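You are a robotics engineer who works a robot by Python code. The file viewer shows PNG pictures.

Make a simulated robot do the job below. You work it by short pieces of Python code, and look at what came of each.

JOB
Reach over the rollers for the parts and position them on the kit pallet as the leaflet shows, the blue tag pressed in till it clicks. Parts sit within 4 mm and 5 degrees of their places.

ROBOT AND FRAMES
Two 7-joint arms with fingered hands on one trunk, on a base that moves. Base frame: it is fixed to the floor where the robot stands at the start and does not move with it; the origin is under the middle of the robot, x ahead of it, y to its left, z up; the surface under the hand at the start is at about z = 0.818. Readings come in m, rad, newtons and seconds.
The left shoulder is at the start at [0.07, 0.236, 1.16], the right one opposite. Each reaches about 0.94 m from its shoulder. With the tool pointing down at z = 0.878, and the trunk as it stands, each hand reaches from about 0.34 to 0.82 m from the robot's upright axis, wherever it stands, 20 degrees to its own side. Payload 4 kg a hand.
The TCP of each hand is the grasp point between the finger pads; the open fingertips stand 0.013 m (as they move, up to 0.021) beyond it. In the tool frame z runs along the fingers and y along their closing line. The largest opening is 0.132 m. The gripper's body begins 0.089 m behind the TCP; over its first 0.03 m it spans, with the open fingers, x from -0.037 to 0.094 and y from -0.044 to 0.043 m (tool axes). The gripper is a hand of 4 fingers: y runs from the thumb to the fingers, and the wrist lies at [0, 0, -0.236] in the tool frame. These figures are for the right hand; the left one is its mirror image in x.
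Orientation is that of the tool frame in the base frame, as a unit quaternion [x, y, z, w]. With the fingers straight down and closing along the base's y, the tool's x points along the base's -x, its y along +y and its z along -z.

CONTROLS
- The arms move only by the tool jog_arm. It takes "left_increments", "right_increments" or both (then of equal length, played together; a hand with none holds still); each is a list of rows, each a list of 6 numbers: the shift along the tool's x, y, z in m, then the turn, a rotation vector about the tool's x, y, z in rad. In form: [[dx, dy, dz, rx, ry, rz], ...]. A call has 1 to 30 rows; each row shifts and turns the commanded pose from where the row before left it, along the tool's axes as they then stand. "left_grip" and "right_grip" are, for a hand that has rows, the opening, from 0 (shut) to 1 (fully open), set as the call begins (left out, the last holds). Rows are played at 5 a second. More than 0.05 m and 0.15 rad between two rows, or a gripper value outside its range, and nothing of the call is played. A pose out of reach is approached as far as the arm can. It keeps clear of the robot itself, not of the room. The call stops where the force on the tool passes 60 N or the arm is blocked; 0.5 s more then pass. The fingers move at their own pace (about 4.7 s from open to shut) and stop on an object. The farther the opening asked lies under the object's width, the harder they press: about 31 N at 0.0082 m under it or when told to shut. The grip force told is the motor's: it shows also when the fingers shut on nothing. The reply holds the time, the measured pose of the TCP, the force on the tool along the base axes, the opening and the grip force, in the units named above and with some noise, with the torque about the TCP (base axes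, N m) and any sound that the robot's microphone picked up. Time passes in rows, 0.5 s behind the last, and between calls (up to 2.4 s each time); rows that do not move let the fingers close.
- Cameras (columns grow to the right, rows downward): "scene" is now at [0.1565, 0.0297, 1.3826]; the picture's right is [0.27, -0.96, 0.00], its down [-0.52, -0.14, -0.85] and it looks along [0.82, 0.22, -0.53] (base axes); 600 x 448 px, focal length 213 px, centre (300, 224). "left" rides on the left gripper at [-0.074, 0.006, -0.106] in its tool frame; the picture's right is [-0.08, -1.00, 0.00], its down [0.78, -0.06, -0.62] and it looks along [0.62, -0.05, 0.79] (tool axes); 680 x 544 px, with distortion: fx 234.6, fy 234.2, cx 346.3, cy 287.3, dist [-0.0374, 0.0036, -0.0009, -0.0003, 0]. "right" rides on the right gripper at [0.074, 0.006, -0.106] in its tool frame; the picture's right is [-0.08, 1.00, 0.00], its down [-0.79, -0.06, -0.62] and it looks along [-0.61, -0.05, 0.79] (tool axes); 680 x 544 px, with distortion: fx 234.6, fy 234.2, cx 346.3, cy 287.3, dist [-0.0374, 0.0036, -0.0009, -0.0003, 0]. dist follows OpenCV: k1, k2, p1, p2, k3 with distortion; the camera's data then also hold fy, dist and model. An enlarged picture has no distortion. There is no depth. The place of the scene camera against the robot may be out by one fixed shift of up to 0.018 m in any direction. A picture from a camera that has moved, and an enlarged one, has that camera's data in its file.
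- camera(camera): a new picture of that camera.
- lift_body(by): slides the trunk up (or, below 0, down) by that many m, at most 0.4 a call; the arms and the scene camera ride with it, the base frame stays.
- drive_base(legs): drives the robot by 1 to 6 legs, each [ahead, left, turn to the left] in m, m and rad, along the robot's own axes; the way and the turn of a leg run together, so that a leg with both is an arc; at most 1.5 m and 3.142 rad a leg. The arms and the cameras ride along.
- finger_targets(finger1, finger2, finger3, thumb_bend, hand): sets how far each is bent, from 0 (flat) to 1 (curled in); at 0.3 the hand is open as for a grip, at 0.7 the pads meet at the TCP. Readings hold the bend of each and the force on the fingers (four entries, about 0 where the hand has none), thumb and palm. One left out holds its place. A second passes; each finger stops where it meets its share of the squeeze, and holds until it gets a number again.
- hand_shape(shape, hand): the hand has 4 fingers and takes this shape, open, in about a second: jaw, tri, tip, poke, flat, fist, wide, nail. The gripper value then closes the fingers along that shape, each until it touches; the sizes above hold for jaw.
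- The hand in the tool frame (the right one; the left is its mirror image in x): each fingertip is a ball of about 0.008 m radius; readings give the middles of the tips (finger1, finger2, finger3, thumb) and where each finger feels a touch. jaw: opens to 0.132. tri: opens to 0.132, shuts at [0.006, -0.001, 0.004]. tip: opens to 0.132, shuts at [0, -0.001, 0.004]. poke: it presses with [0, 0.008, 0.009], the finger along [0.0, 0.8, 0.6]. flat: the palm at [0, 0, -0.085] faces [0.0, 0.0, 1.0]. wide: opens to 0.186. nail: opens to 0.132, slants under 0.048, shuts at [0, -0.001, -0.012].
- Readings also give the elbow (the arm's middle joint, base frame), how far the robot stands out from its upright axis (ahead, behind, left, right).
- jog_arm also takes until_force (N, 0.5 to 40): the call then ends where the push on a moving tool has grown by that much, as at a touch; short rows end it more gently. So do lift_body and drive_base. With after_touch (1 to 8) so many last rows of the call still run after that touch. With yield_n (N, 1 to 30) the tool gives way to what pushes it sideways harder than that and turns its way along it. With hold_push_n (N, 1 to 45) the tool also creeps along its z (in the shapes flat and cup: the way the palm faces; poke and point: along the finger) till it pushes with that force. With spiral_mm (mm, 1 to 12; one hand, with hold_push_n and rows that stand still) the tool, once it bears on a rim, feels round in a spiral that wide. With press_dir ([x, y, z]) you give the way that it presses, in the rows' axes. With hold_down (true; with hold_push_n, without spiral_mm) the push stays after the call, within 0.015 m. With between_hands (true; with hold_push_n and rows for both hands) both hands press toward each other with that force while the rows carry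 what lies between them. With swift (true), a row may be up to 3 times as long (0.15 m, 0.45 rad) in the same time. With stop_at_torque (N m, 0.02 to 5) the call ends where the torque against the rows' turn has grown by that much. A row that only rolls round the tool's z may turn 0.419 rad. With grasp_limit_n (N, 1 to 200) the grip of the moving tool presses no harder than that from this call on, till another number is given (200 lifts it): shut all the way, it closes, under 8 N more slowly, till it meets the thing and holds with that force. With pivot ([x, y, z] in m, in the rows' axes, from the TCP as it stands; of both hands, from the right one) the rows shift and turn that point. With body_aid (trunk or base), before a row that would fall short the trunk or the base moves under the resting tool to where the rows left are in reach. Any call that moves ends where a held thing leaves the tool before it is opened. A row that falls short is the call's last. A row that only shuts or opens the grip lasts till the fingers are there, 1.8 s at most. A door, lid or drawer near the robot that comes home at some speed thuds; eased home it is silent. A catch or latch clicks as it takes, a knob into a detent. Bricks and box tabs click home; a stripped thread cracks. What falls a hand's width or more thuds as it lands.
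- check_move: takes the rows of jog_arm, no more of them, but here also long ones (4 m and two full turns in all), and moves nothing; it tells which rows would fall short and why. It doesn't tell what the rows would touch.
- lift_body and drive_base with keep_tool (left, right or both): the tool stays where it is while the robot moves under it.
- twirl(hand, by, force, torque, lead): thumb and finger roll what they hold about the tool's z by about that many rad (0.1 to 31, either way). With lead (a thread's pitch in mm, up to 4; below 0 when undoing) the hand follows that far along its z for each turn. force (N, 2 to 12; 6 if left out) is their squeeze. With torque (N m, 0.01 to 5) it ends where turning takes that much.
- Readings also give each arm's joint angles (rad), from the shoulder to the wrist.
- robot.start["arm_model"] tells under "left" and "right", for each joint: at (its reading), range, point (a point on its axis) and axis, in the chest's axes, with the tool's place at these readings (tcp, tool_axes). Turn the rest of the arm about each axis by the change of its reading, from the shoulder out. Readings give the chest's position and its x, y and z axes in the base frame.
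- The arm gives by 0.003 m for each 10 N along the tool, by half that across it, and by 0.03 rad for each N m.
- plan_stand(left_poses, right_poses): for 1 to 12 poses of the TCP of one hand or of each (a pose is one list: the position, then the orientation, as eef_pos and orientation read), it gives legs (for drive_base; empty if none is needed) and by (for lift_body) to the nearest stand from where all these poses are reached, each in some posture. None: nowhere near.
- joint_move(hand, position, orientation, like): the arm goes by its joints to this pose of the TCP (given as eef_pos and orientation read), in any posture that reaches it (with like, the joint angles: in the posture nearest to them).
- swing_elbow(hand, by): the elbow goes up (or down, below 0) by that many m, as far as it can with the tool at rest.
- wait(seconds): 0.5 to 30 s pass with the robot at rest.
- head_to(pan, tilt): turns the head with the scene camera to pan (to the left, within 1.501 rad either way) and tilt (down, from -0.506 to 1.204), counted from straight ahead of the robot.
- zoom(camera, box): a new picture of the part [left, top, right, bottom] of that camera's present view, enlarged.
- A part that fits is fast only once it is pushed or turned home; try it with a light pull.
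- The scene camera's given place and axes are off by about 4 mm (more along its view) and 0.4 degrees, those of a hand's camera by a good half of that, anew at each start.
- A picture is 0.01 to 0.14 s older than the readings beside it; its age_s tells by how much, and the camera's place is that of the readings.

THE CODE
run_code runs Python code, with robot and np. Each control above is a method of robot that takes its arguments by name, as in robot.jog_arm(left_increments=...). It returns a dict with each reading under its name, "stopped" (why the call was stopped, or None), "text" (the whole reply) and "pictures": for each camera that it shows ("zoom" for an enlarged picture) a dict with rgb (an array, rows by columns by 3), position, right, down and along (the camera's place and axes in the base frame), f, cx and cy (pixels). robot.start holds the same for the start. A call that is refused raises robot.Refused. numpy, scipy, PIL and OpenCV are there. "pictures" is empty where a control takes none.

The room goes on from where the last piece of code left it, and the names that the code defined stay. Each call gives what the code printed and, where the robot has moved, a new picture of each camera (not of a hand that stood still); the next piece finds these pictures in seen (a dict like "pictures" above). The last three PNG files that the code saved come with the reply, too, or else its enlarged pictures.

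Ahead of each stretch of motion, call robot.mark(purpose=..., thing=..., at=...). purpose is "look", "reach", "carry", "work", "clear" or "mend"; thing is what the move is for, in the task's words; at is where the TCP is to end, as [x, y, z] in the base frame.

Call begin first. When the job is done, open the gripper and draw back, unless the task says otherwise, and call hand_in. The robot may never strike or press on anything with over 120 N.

Request:
begin()

```text
The code runs in /workdir/runs/start0.
time: 0.0
left_eef_pos: [0.4413, 0.3468, 1.0869]
left_orientation: [0.0, 1.0, 0.0, 0.0]
left_ft_force: [-0.1, -0.9, -0.2]
left_wrist_torque: [0.0, 0.04, 0.0]
left_gripper_width: 0.1317
left_gripper_force: 0.1
left_shape: jaw
left_bend: [0.3, 0.3, 0.3, 0.3]
left_finger forces: [0.1, 0.0, 0.0, 0.1, 0.0, 0.0]
left_fingertips: [[-0.023, 0.074, 0.0057], [0.0002, 0.0736, 0.0051], [0.023, 0.0736, 0.0053], [-0.0003, -0.0757, 0.004]]
left_joint angles: [-0.18, 2.48, 0.377, 1.998, -1.164, 0.817, -2.267]
left_elbow: [0.149, 0.4409, 1.4329]
right_eef_pos: [0.5581, -0.0439, 1.0659]
right_orientation: [0.001, 1.0, -0.001, 0.0]
right_ft_force: [0.3, -0.2, -0.4]
right_wrist_torque: [0.01, -0.01, -0.02]
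right_gripper_width: 0.1318
right_gripper_force: 0.0
right_shape: jaw
right_bend: [0.3, 0.3, 0.3, 0.3]
right_finger forces: [0.0, 0.1, 0.1, 0.0, 0.0, 0.0]
right_fingertips: [[0.0233, 0.0739, 0.0055], [0.0, 0.0738, 0.0046], [-0.0234, 0.0742, 0.0057], [-0.0003, -0.0749, 0.0035]]
right_joint angles: [2.243, 0.147, -1.955, 1.37, -1.461, 0.698, 1.133]
right_elbow: [0.3512, -0.2561, 1.3681]
trunk travel left (down, up): [-0.64, 0.3]
robot x, y, heading: [0.0002, -0.0001, 0.003]
stands out: [0.611, 0.288, 0.524, 0.333]
chest position: [0.0043, 0.001, 1.1597]
chest axes: [[1.0, 0.0, -0.0032], [0.0, 1.0, -0.0011], [0.0032, 0.0011, 1.0]]
head pan, tilt: [0.269, 0.56]
at 0 s; pictures: scene, right, left
```

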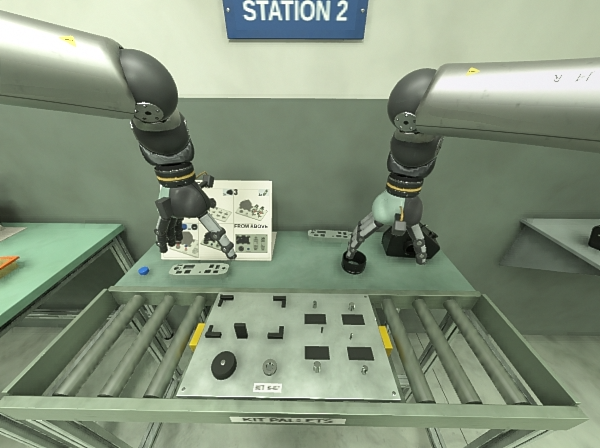

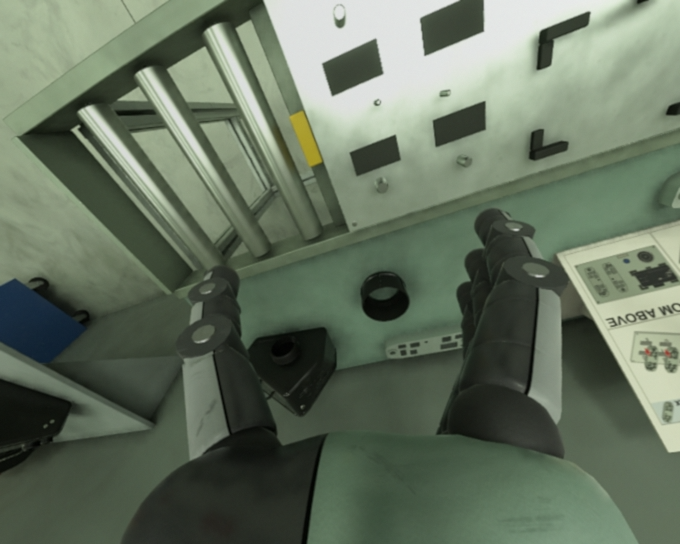

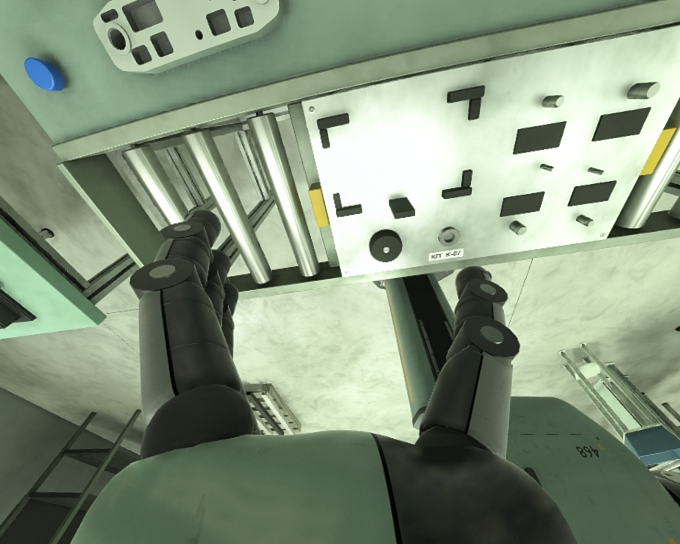

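```python
import numpy as np, cv2
from PIL import Image
print(robot.start.keys())
for k,v in robot.start['pictures'].items():
    print(k,{a:b for a,b in v.items() if a!='rgb'})
z=robot.zoom(camera='scene',box=[150,170,290,275])
p=z['pictures']['zoom']; print(p['rgb'].shape,{a:b for a,b in p.items() if a!='rgb'})
Image.fromarray(p['rgb']).save('a.png')
z=robot.zoom(camera='scene',box=[170,270,410,420])
Image.fromarray(z['pictures']['zoom']['rgb']).save('b.png')
z=robot.zoom(camera='right',box=[540,220,680,460])
Image.fromarray(z['pictures']['zoom']['rgb']).save('c.png')
print(robot.start['arm_model'])
```

```text
dict_keys(['stopped', 'text', 'time', 'left_eef_pos', 'left_orientation', 'left_ft_force', 'left_wrist_torque', 'left_gripper_width', 'left_gripper_force', 'left_shape', 'left_bend', 'left_finger forces', 'left_fingertips', 'left_joint angles', 'left_elbow', 'right_eef_pos', 'right_orientation', 'right_ft_force', 'right_wrist_torque', 'right_gripper_width', 'right_gripper_force', 'right_shape', 'right_bend', 'right_finger forces', 'right_fingertips', 'right_joint angles', 'right_elbow', 'trunk travel left (down, up)', 'robot x, y, heading', 'stands out', 'chest position', 'chest axes', 'head pan, tilt', 'pictures', 'arm_model'])
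scene {'position': array([0.1565, 0.0297, 1.3826]), 'right': array([ 2.652e-01, -9.642e-01,  2.000e-04]), 'down': array([-0.515 , -0.1419, -0.8454]), 'along': array([ 0.8151,  0.2241, -0.5342]), 'f': 213.2, 'cx': 300.0, 'cy': 224.0, 'age_s': 0.018}
right {'position': array([ 0.4835, -0.0383,  1.1722]), 'right': array([ 0.079 ,  0.9969, -0.0019]), 'down': array([ 0.7861, -0.0611,  0.6151]), 'along': array([ 0.613 , -0.0501, -0.7885]), 'f': 234.6, 'cx': 346.3, 'cy': 287.3, 'fy': 234.2, 'dist': array([-0.0374,  0.0036, -0.0009, -0.0003,  0.    ]), 'model': 'radial', 'age_s': 0.017}
left {'position': array([0.5151, 0.3519, 1.1925]), 'right': array([ 7.80e-02, -9.97e-01,  5.00e-04]), 'down': array([-0.7838, -0.0609,  0.6179]), 'along': array([-0.6161, -0.0486, -0.7862]), 'f': 234.6, 'cx': 346.3, 'cy': 287.3, 'fy': 234.2, 'dist': array([-0.0374,  0.0036, -0.0009, -0.0003,  0.    ]), 'model': 'radial', 'age_s': 0.04}
(448, 600, 3) {'position': array([0.1565, 0.0297, 1.3826]), 'right': array([ 2.652e-01, -9.642e-01,  2.000e-04]), 'down': array([-0.515 , -0.1419, -0.8454]), 'along': array([ 0.8151,  0.2241, -0.5342]), 'f': 909.6, 'cx': 641.3, 'cy': 230.4, 'age_s': 0.018}
{'left': {'at': [-0.17959, 2.47994, 0.37786, 1.99753, -1.16344, 0.81664, -2.26631], 'range': [[-1.15192, 2.96706], [-0.40143, 2.56563], [-2.56563, 2.56563], [0.03491, 2.51327], [-1.46608, 1.46608], [-2.00713, 2.00713], [-3.00197, 3.00197]], 'point': [[0.0662, 0.1609, 0.0007], [0.0662, 0.2342, 0.0008], [0.0807, 0.2981, 0.0818], [0.1443, 0.4382, 0.2727], [0.3881, 0.3065, 0.2208], [0.4323, 0.3433, 0.1673], [0.4326, 0.3433, 0.1123]], 'axis': [[0.0, -1.0, -0.0011], [0.9845, 0.0002, -0.1755], [-0.1384, -0.6135, -0.7775], [0.263, 0.7341, -0.6261], [-0.5212, -0.438, -0.7325], [-0.6412, 0.7674, -0.0026], [-0.0057, -0.0014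, 1.0]], 'slides': [False, False, False, False, False, False, False], 'tcp': [0.4337, 0.3436, -0.069], 'tool_axes': [[-1.0, -0.0005, -0.0057], [-0.0005, 1.0, 0.0014], [0.0057, 0.0014, -1.0]]}, 'right': {'at': [2.24205, 0.14573, -1.95564, 1.36956, -1.46049, 0.69883, 1.13202], 'range': [[-1.15192, 2.96706], [-0.40143, 2.56563], [-2.56563, 2.56563], [0.03491, 2.51327], [-1.46608, 1.46608], [-2.00713, 2.00713], [-3.00197, 3.00197]], 'point': [[0.0662, -0.1636, 0.0003], [0.0662, -0.2368, 0.0002], [0.1468, -0.252, 0.0646], [0.3453, -0.2587, 0.2083], [0.5034, -0.0254, 0.2061], [0.5495, -0.0468, 0.1462], [0.5498, -0.0467, 0.0912]], 'axis': [[0.0, -1.0, -0.0011], [0.6245, 0.0009, -0.781], [0.7727, -0.146, 0.6177], [-0.5363, 0.3705, 0.7584], [0.6892, -0.3264, 0.6469], [0.4252, 0.9051, 0.0036], [0.0057, 0.0013, -1.0]], 'slides': [False, False, False, False, False, False, False], 'tcp': [0.5508, -0.0464, -0.0901], 'tool_axes': [[-1.0, 0.0004, -0.0057], [0.0004, 1.0, 0.0013], [0.0057, 0.0013, -1.0]]}}
at 0 s; pictures: a.png, b.png, c.png
```

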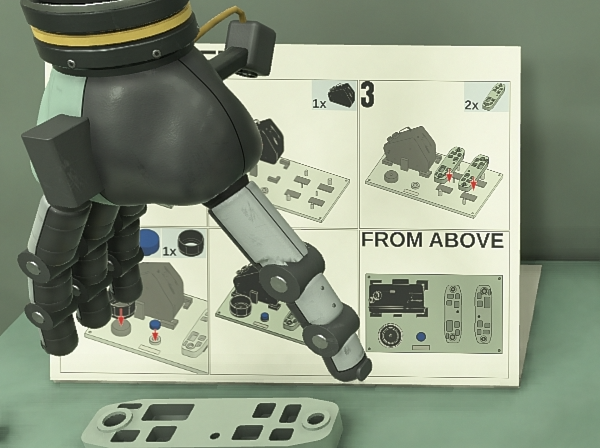

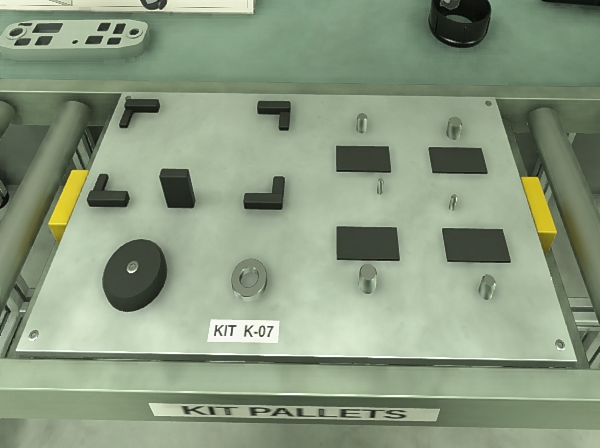

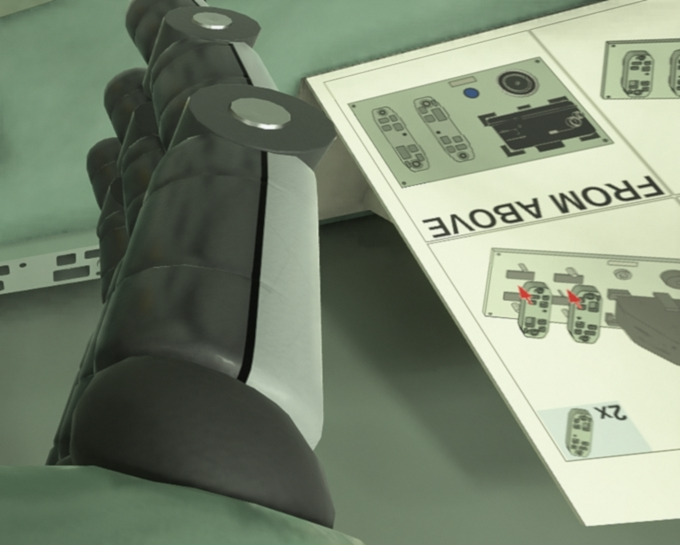

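```python
def Z(cam,box,name=None,up=1):
    p=robot.zoom(camera=cam,box=box)['pictures']['zoom']
    if name:
        im=Image.fromarray(p['rgb'])
        if up!=1: im=im.resize((int(im.width*up),int(im.height*up)),Image.LANCZOS)
        im.save(name)
    return p
P={}
P['top']=Z('scene',[230,222,274,255],'a.png',2)
P['s3']=Z('scene',[229,187,275,222],'b.png',2)
P['hous']=Z('scene',[335,205,455,285],'c.png',2)
```

```text
at 0 s; pictures: a.png, b.png, c.png
```

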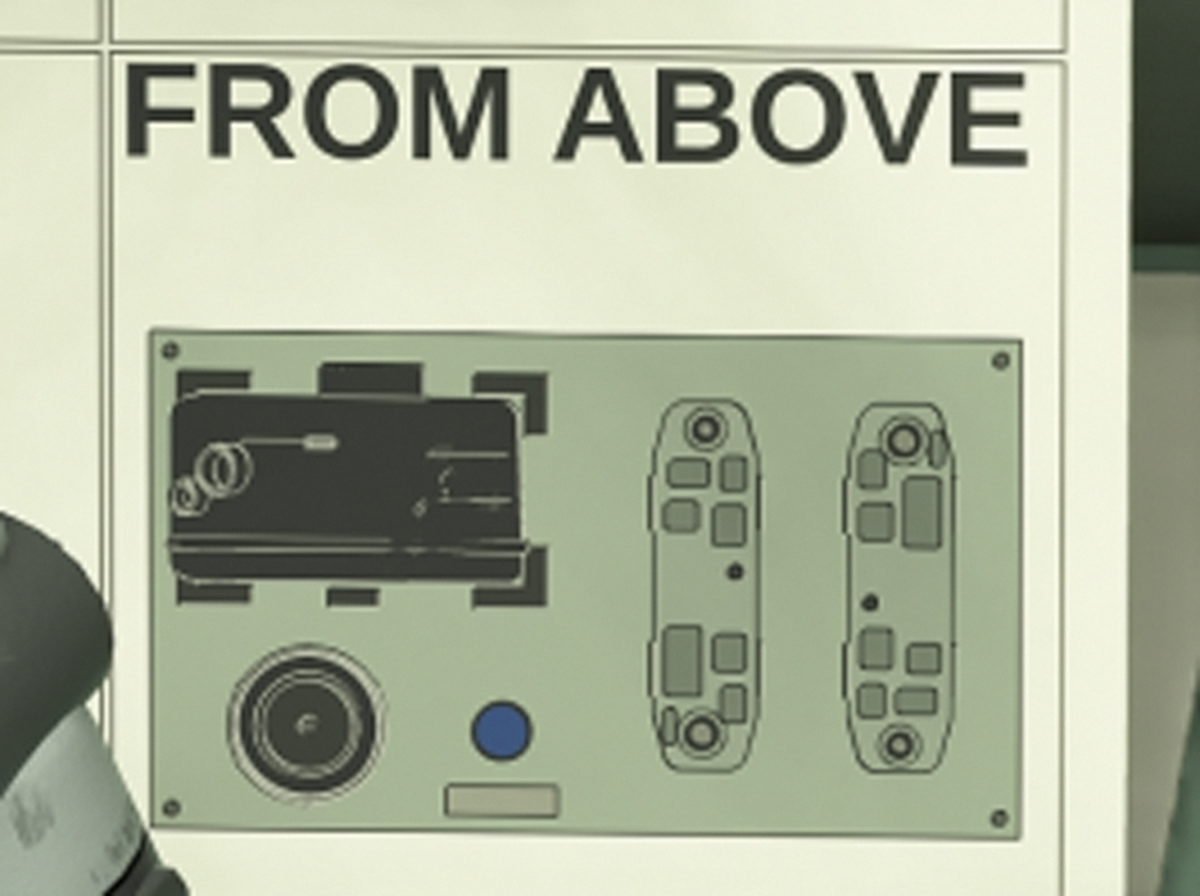

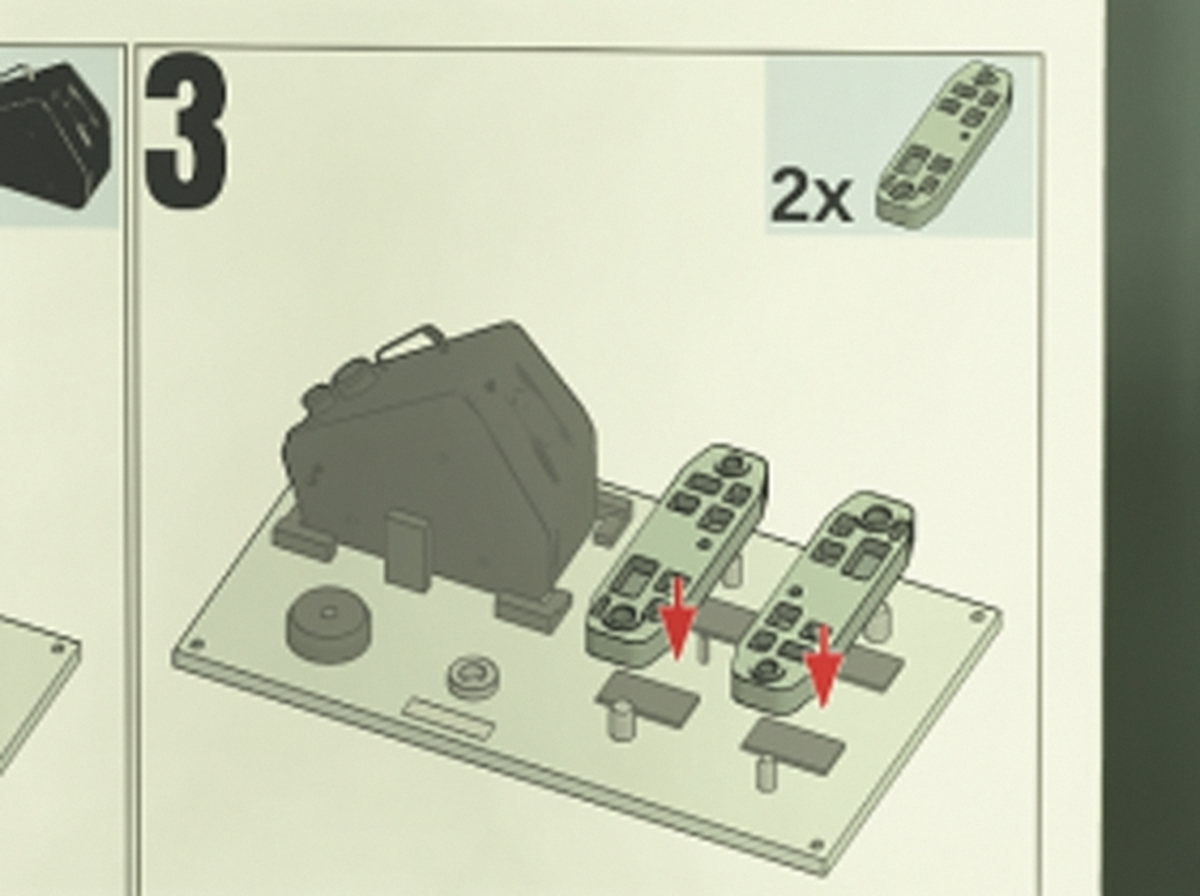

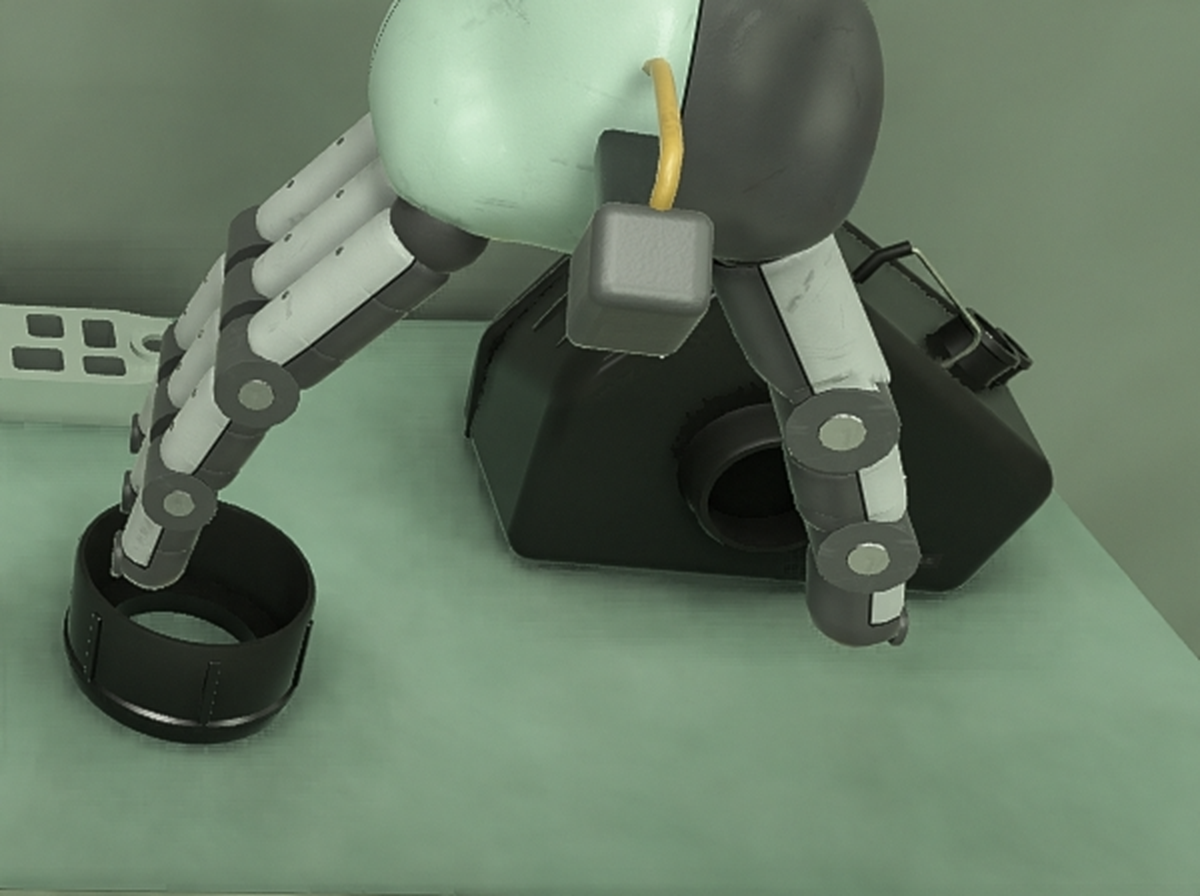

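```python
P['rh']=Z('right',[225,255,425,425],'a.png',2)
P['lp']=Z('left',[0,0,300,130],'b.png',2)
P['s4']=Z('scene',[158,212,238,264],'c.png',2)
```

```text
at 0 s; pictures: a.png, b.png, c.png
```

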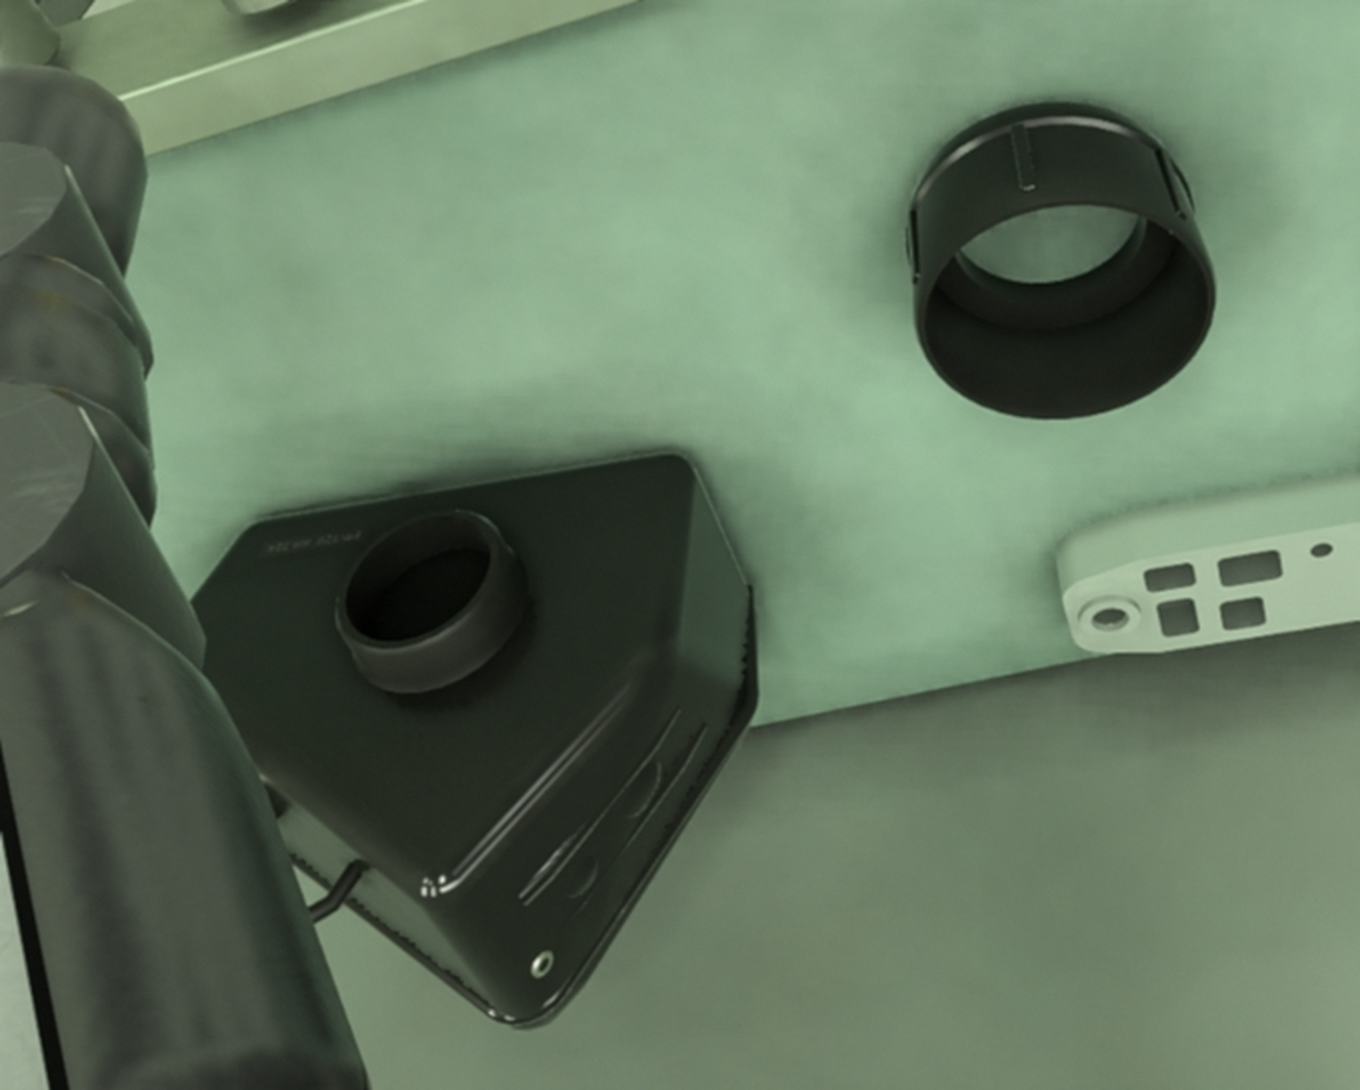

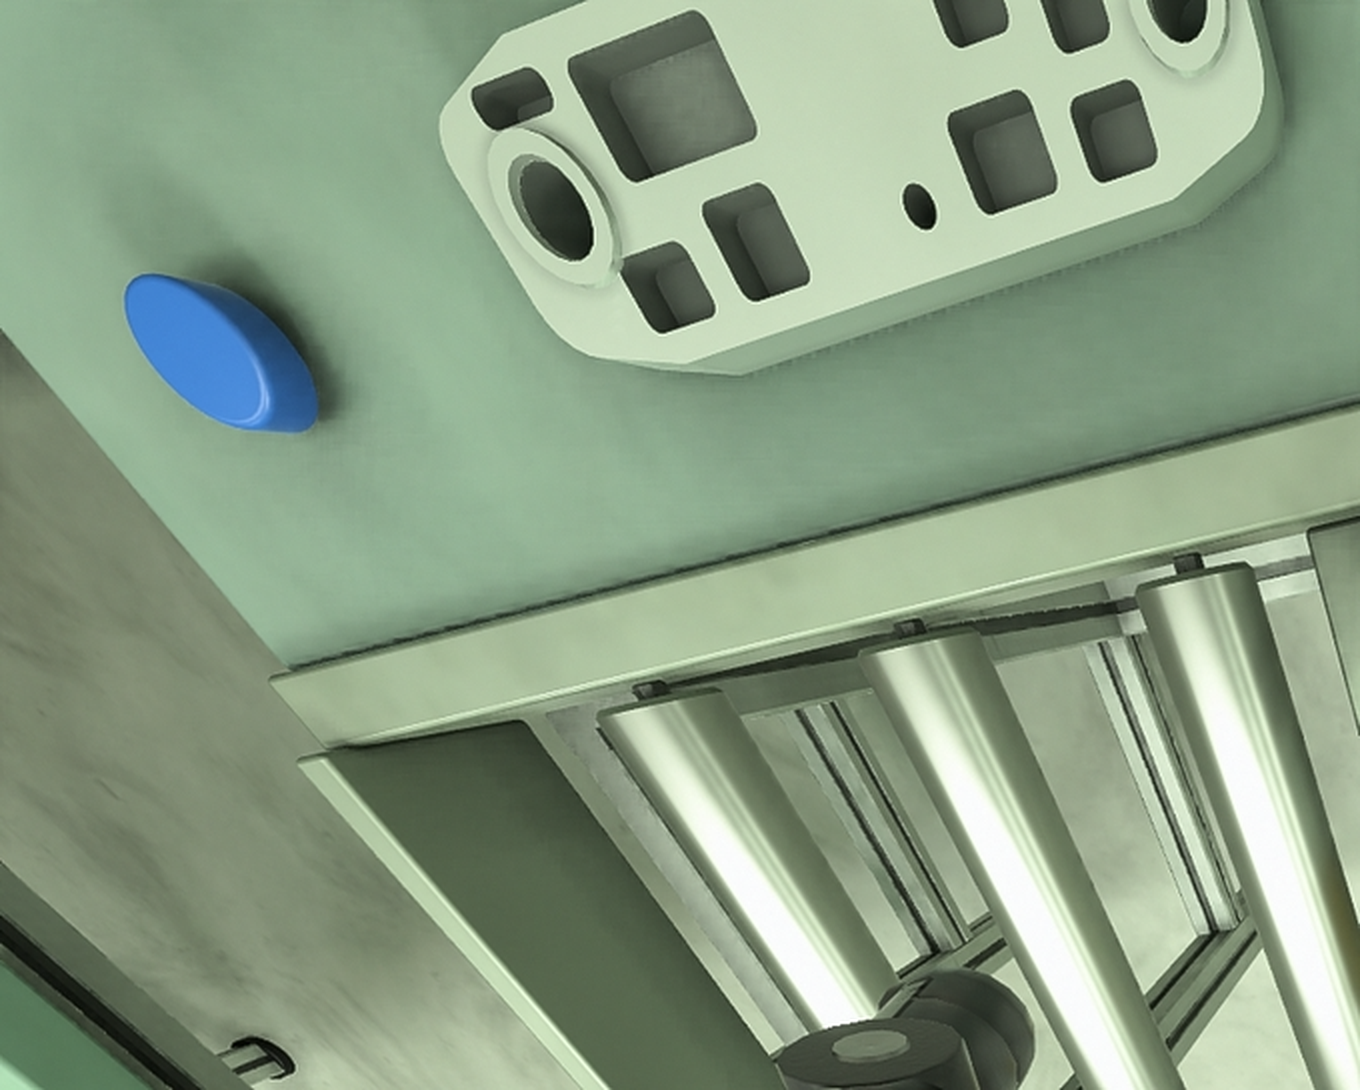

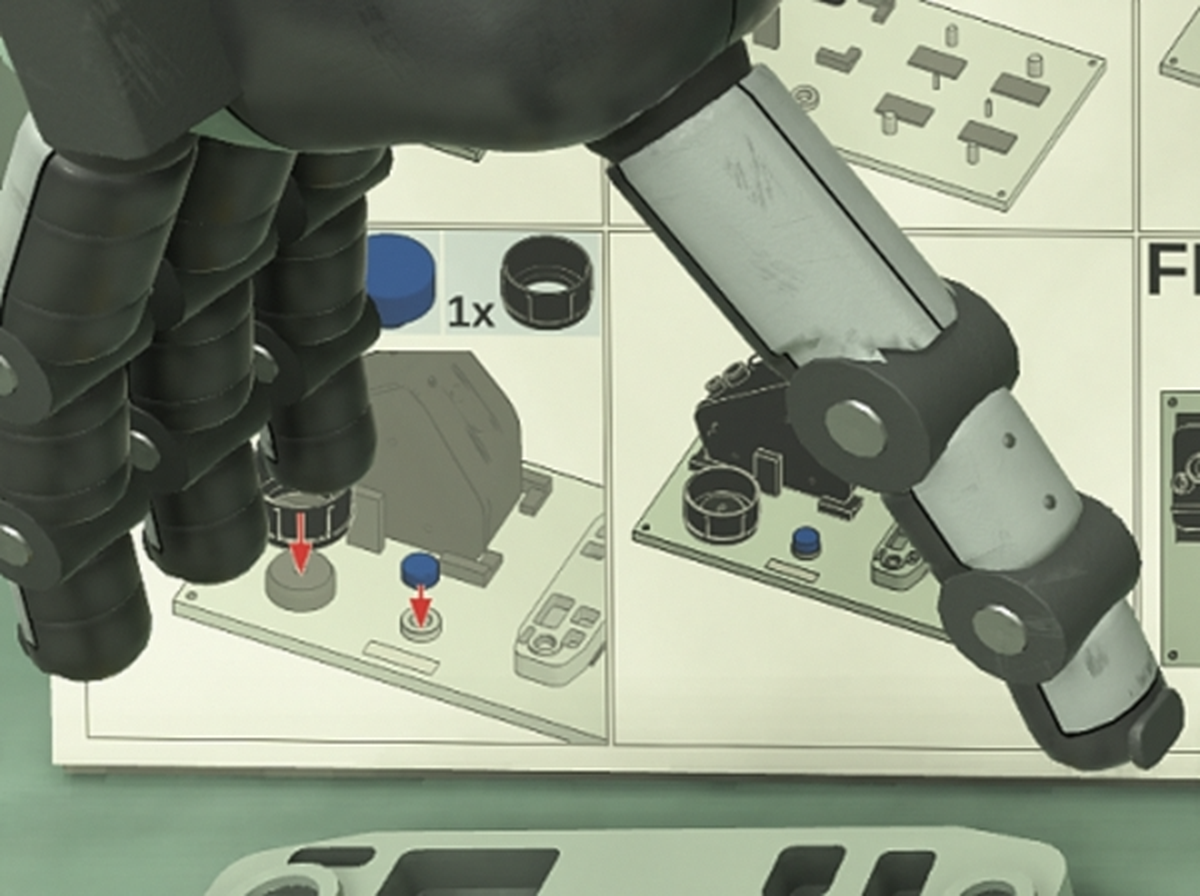

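```python
P['lpal']=Z('left',[295,70,515,285],'a.png',2)
P['lpal2']=Z('left',[480,60,680,260],'b.png',2)
P['rpal']=Z('right',[290,0,590,240],'c.png',2)
```

```text
at 0 s; pictures: a.png, b.png, c.png
```

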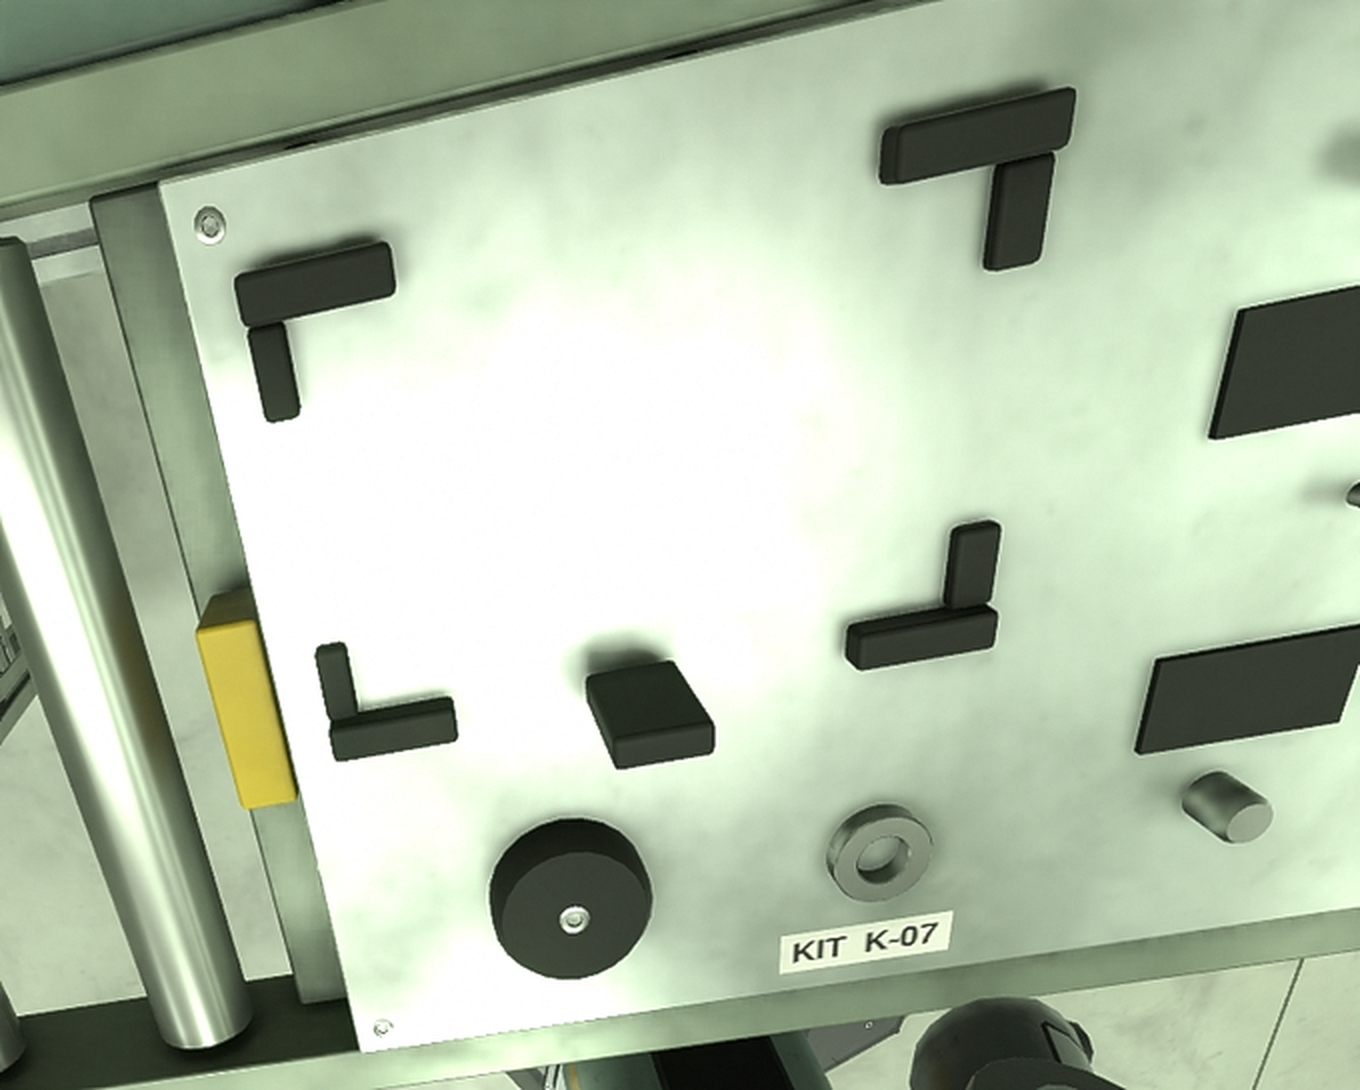

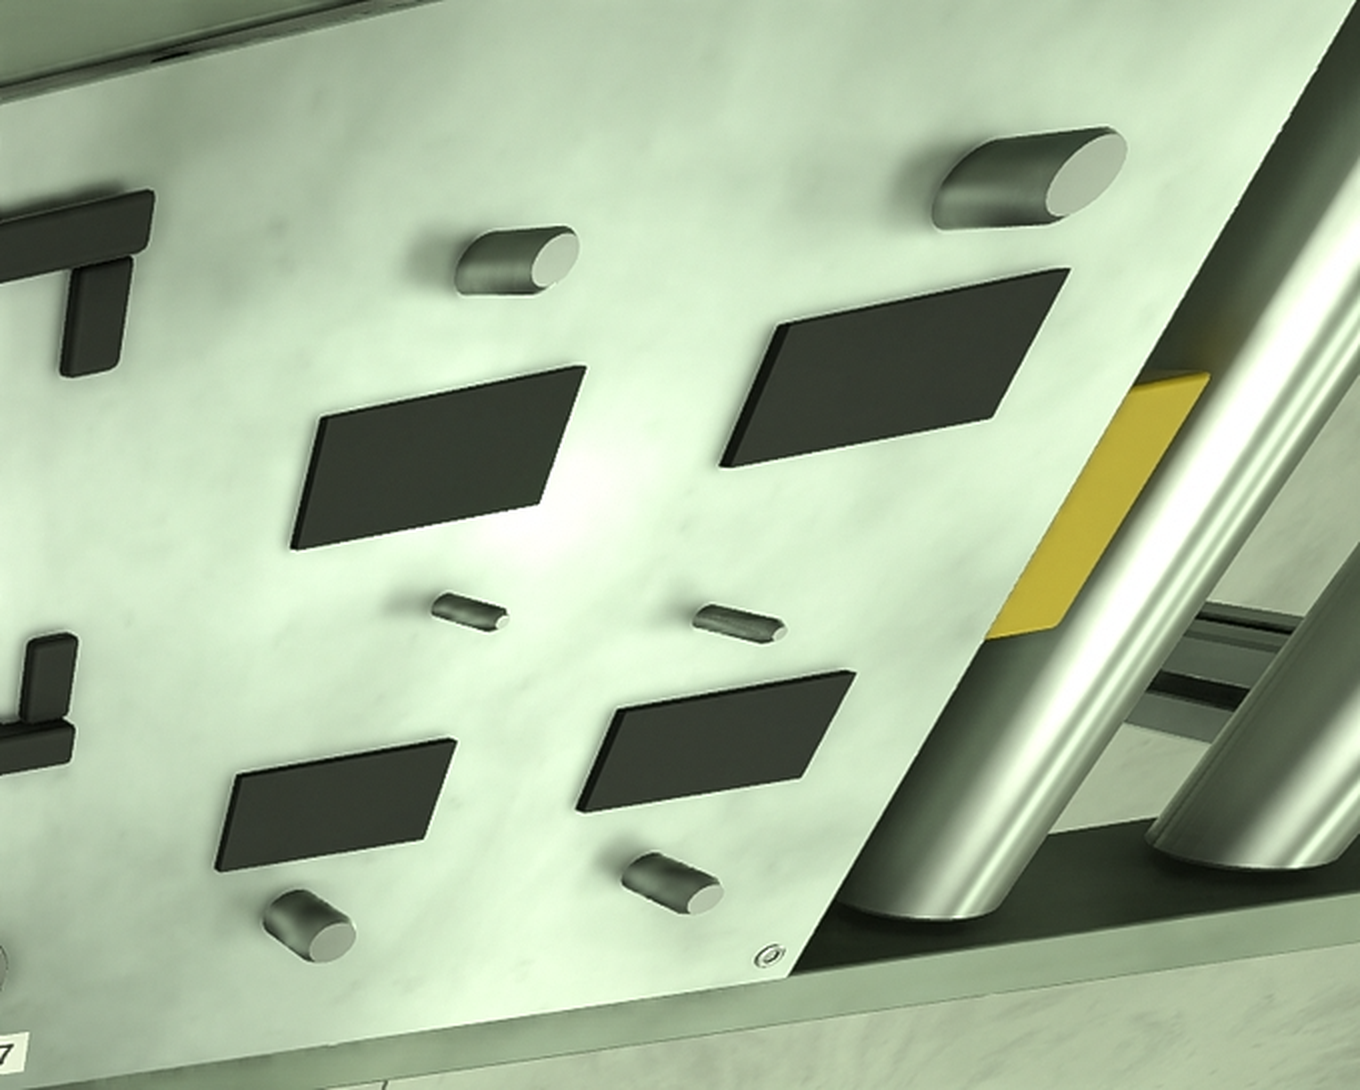

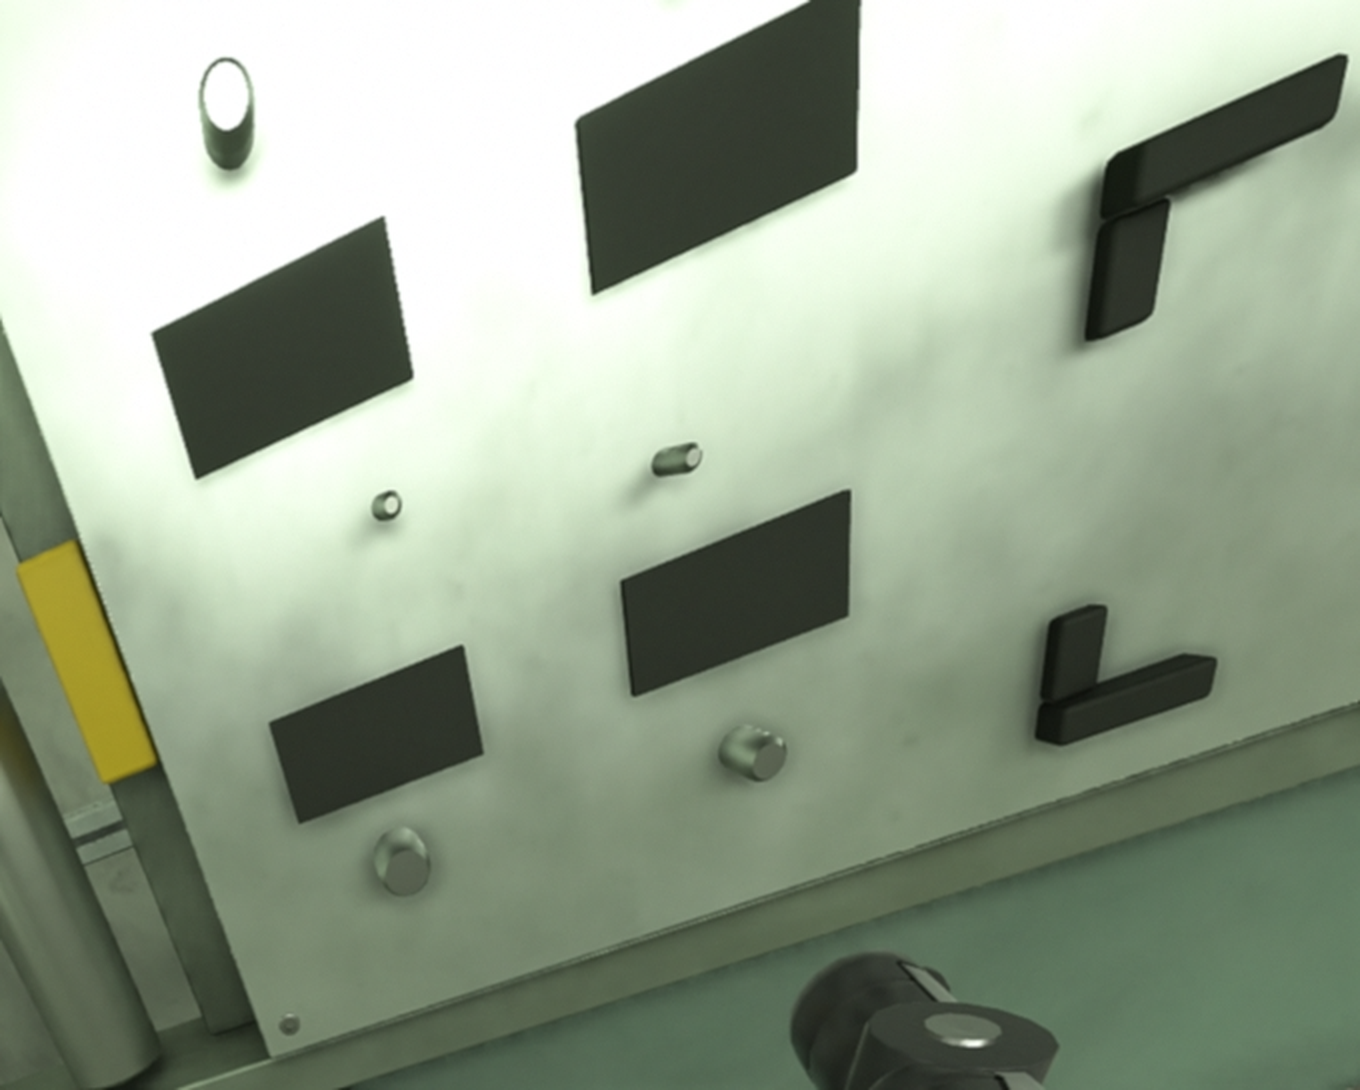

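```python
from scipy.spatial.transform import Rotation as Rot
from scipy.optimize import least_squares
np.set_printoptions(precision=4,suppress=True,linewidth=160)
def axes(p):
    M=np.array([p['right'],p['down'],p['along']]).T
    u,s,vt=np.linalg.svd(M); return u@vt
def ray(p,u,v,s=2):
    u/=s; v/=s
    if 'dist' in p and p.get('dist') is not None:
        K=np.array([[p['f'],0,p['cx']],[0,p.get('fy',p['f']),p['cy']],[0,0,1]])
        x,y=cv2.undistortPoints(np.array([[[u,v]]],float),K,np.array(p['dist']))[0,0]
    else:
        x=(u-p['cx'])/p['f']; y=(v-p['cy'])/p.get('fy',p['f'])
    d=axes(p)@np.array([x,y,1.]); return np.array(p['position'],float),d/np.linalg.norm(d)
def onz(p,u,v,z,s=2):
    o,d=ray(p,u,v,s); return o+d*(z-o[2])/d[2]
def proj(p,X,s=2):
    X=np.atleast_2d(X); c=(X-p['position'])@axes(p)
    x=c[:,0]/c[:,2]; y=c[:,1]/c[:,2]
    if 'dist' in p and p.get('dist') is not None:
        k1,k2,p1,p2,k3=p['dist']; r=x*x+y*y; g=1+k1*r+k2*r*r+k3*r**3
        x,y=x*g+2*p1*x*y+p2*(r+2*x*x), y*g+p1*(r+2*y*y)+2*p2*x*y
    return np.c_[x*p['f']+p['cx'],y*p.get('fy',p['f'])+p['cy']]*s
def tri(*obs):
    A=np.zeros((3,3));b=np.zeros(3);R=[]
    for p,u,v in obs:
        o,d=ray(P[p] if isinstance(p,str) else p,u,v); M=np.eye(3)-np.outer(d,d);A+=M;b+=M@o;R.append((o,M))
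    X=np.linalg.solve(A,b); return X,np.array([np.linalg.norm(M@(X-o)) for o,M in R])*1000
for k in ['lpal2','rpal']: print({a:b for a,b in P[k].items() if a!='rgb'})
print('pinA far',tri(('lpal2',555,259),('rpal',768,761)))
print('pinB far',tri(('lpal2',1087,174),('rpal',407,872)))
print('pinA mid',tri(('lpal2',502,621),('rpal',693,457)))
print('pinB mid',tri(('lpal2',779,632),('rpal',391,505)))
print('pinB near',tri(('lpal2',706,899),('rpal',226,96)))
print('pad',tri(('lpal2',1069,269),('rpal',300,823)),tri(('lpal2',585,367),('rpal',635,696)),tri(('lpal2',803,777),('rpal',153,333)))
P['spalL']=Z('scene',[172,285,312,400],'a.png',2)
P['spalR']=Z('scene',[280,288,410,403],'b.png',2)
P['spl1']=Z('scene',[130,235,240,300],'c.png',2)
```

```text
{'position': array([0.5151, 0.3519, 1.1925]), 'right': array([ 0.078 , -0.997 ,  0.0005]), 'down': array([-0.7838, -0.0609,  0.6179]), 'along': array([-0.6161, -0.0486, -0.7862]), 'f': 579.4, 'cx': -278.8, 'cy': 613.3, 'age_s': 0.04}
{'position': array([ 0.4835, -0.0383,  1.1722]), 'right': array([ 0.079 ,  0.9969, -0.0019]), 'down': array([ 0.7861, -0.0611,  0.6151]), 'along': array([ 0.613 , -0.0501, -0.7885]), 'f': 484.3, 'cx': 127.8, 'cy': 643.3, 'age_s': 0.017}
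pinA far (array([0.546 , 0.1052, 0.8566]), array([1.6374, 1.6374]))
pinB far (array([0.5681, 0.0012, 0.8577]), array([1.6756, 1.6756]))
pinA mid (array([0.4759, 0.0704, 0.8564]), array([1.7333, 1.7333]))
pinB mid (array([ 0.4791, -0.0041,  0.8563]), array([1.8359, 1.8359]))
pinB near (array([ 0.4088, -0.0393,  0.8563]), array([1.9289, 1.9289]))
pad (array([ 0.5556, -0.0305,  0.8385]), array([1.9529, 1.9529])) (array([0.529 , 0.0703, 0.8377]), array([1.8251, 1.8251])) (array([ 0.441 , -0.061 ,  0.8383]), array([1.9781, 1.9781]))
at 0 s; pictures: a.png, b.png, c.png
```

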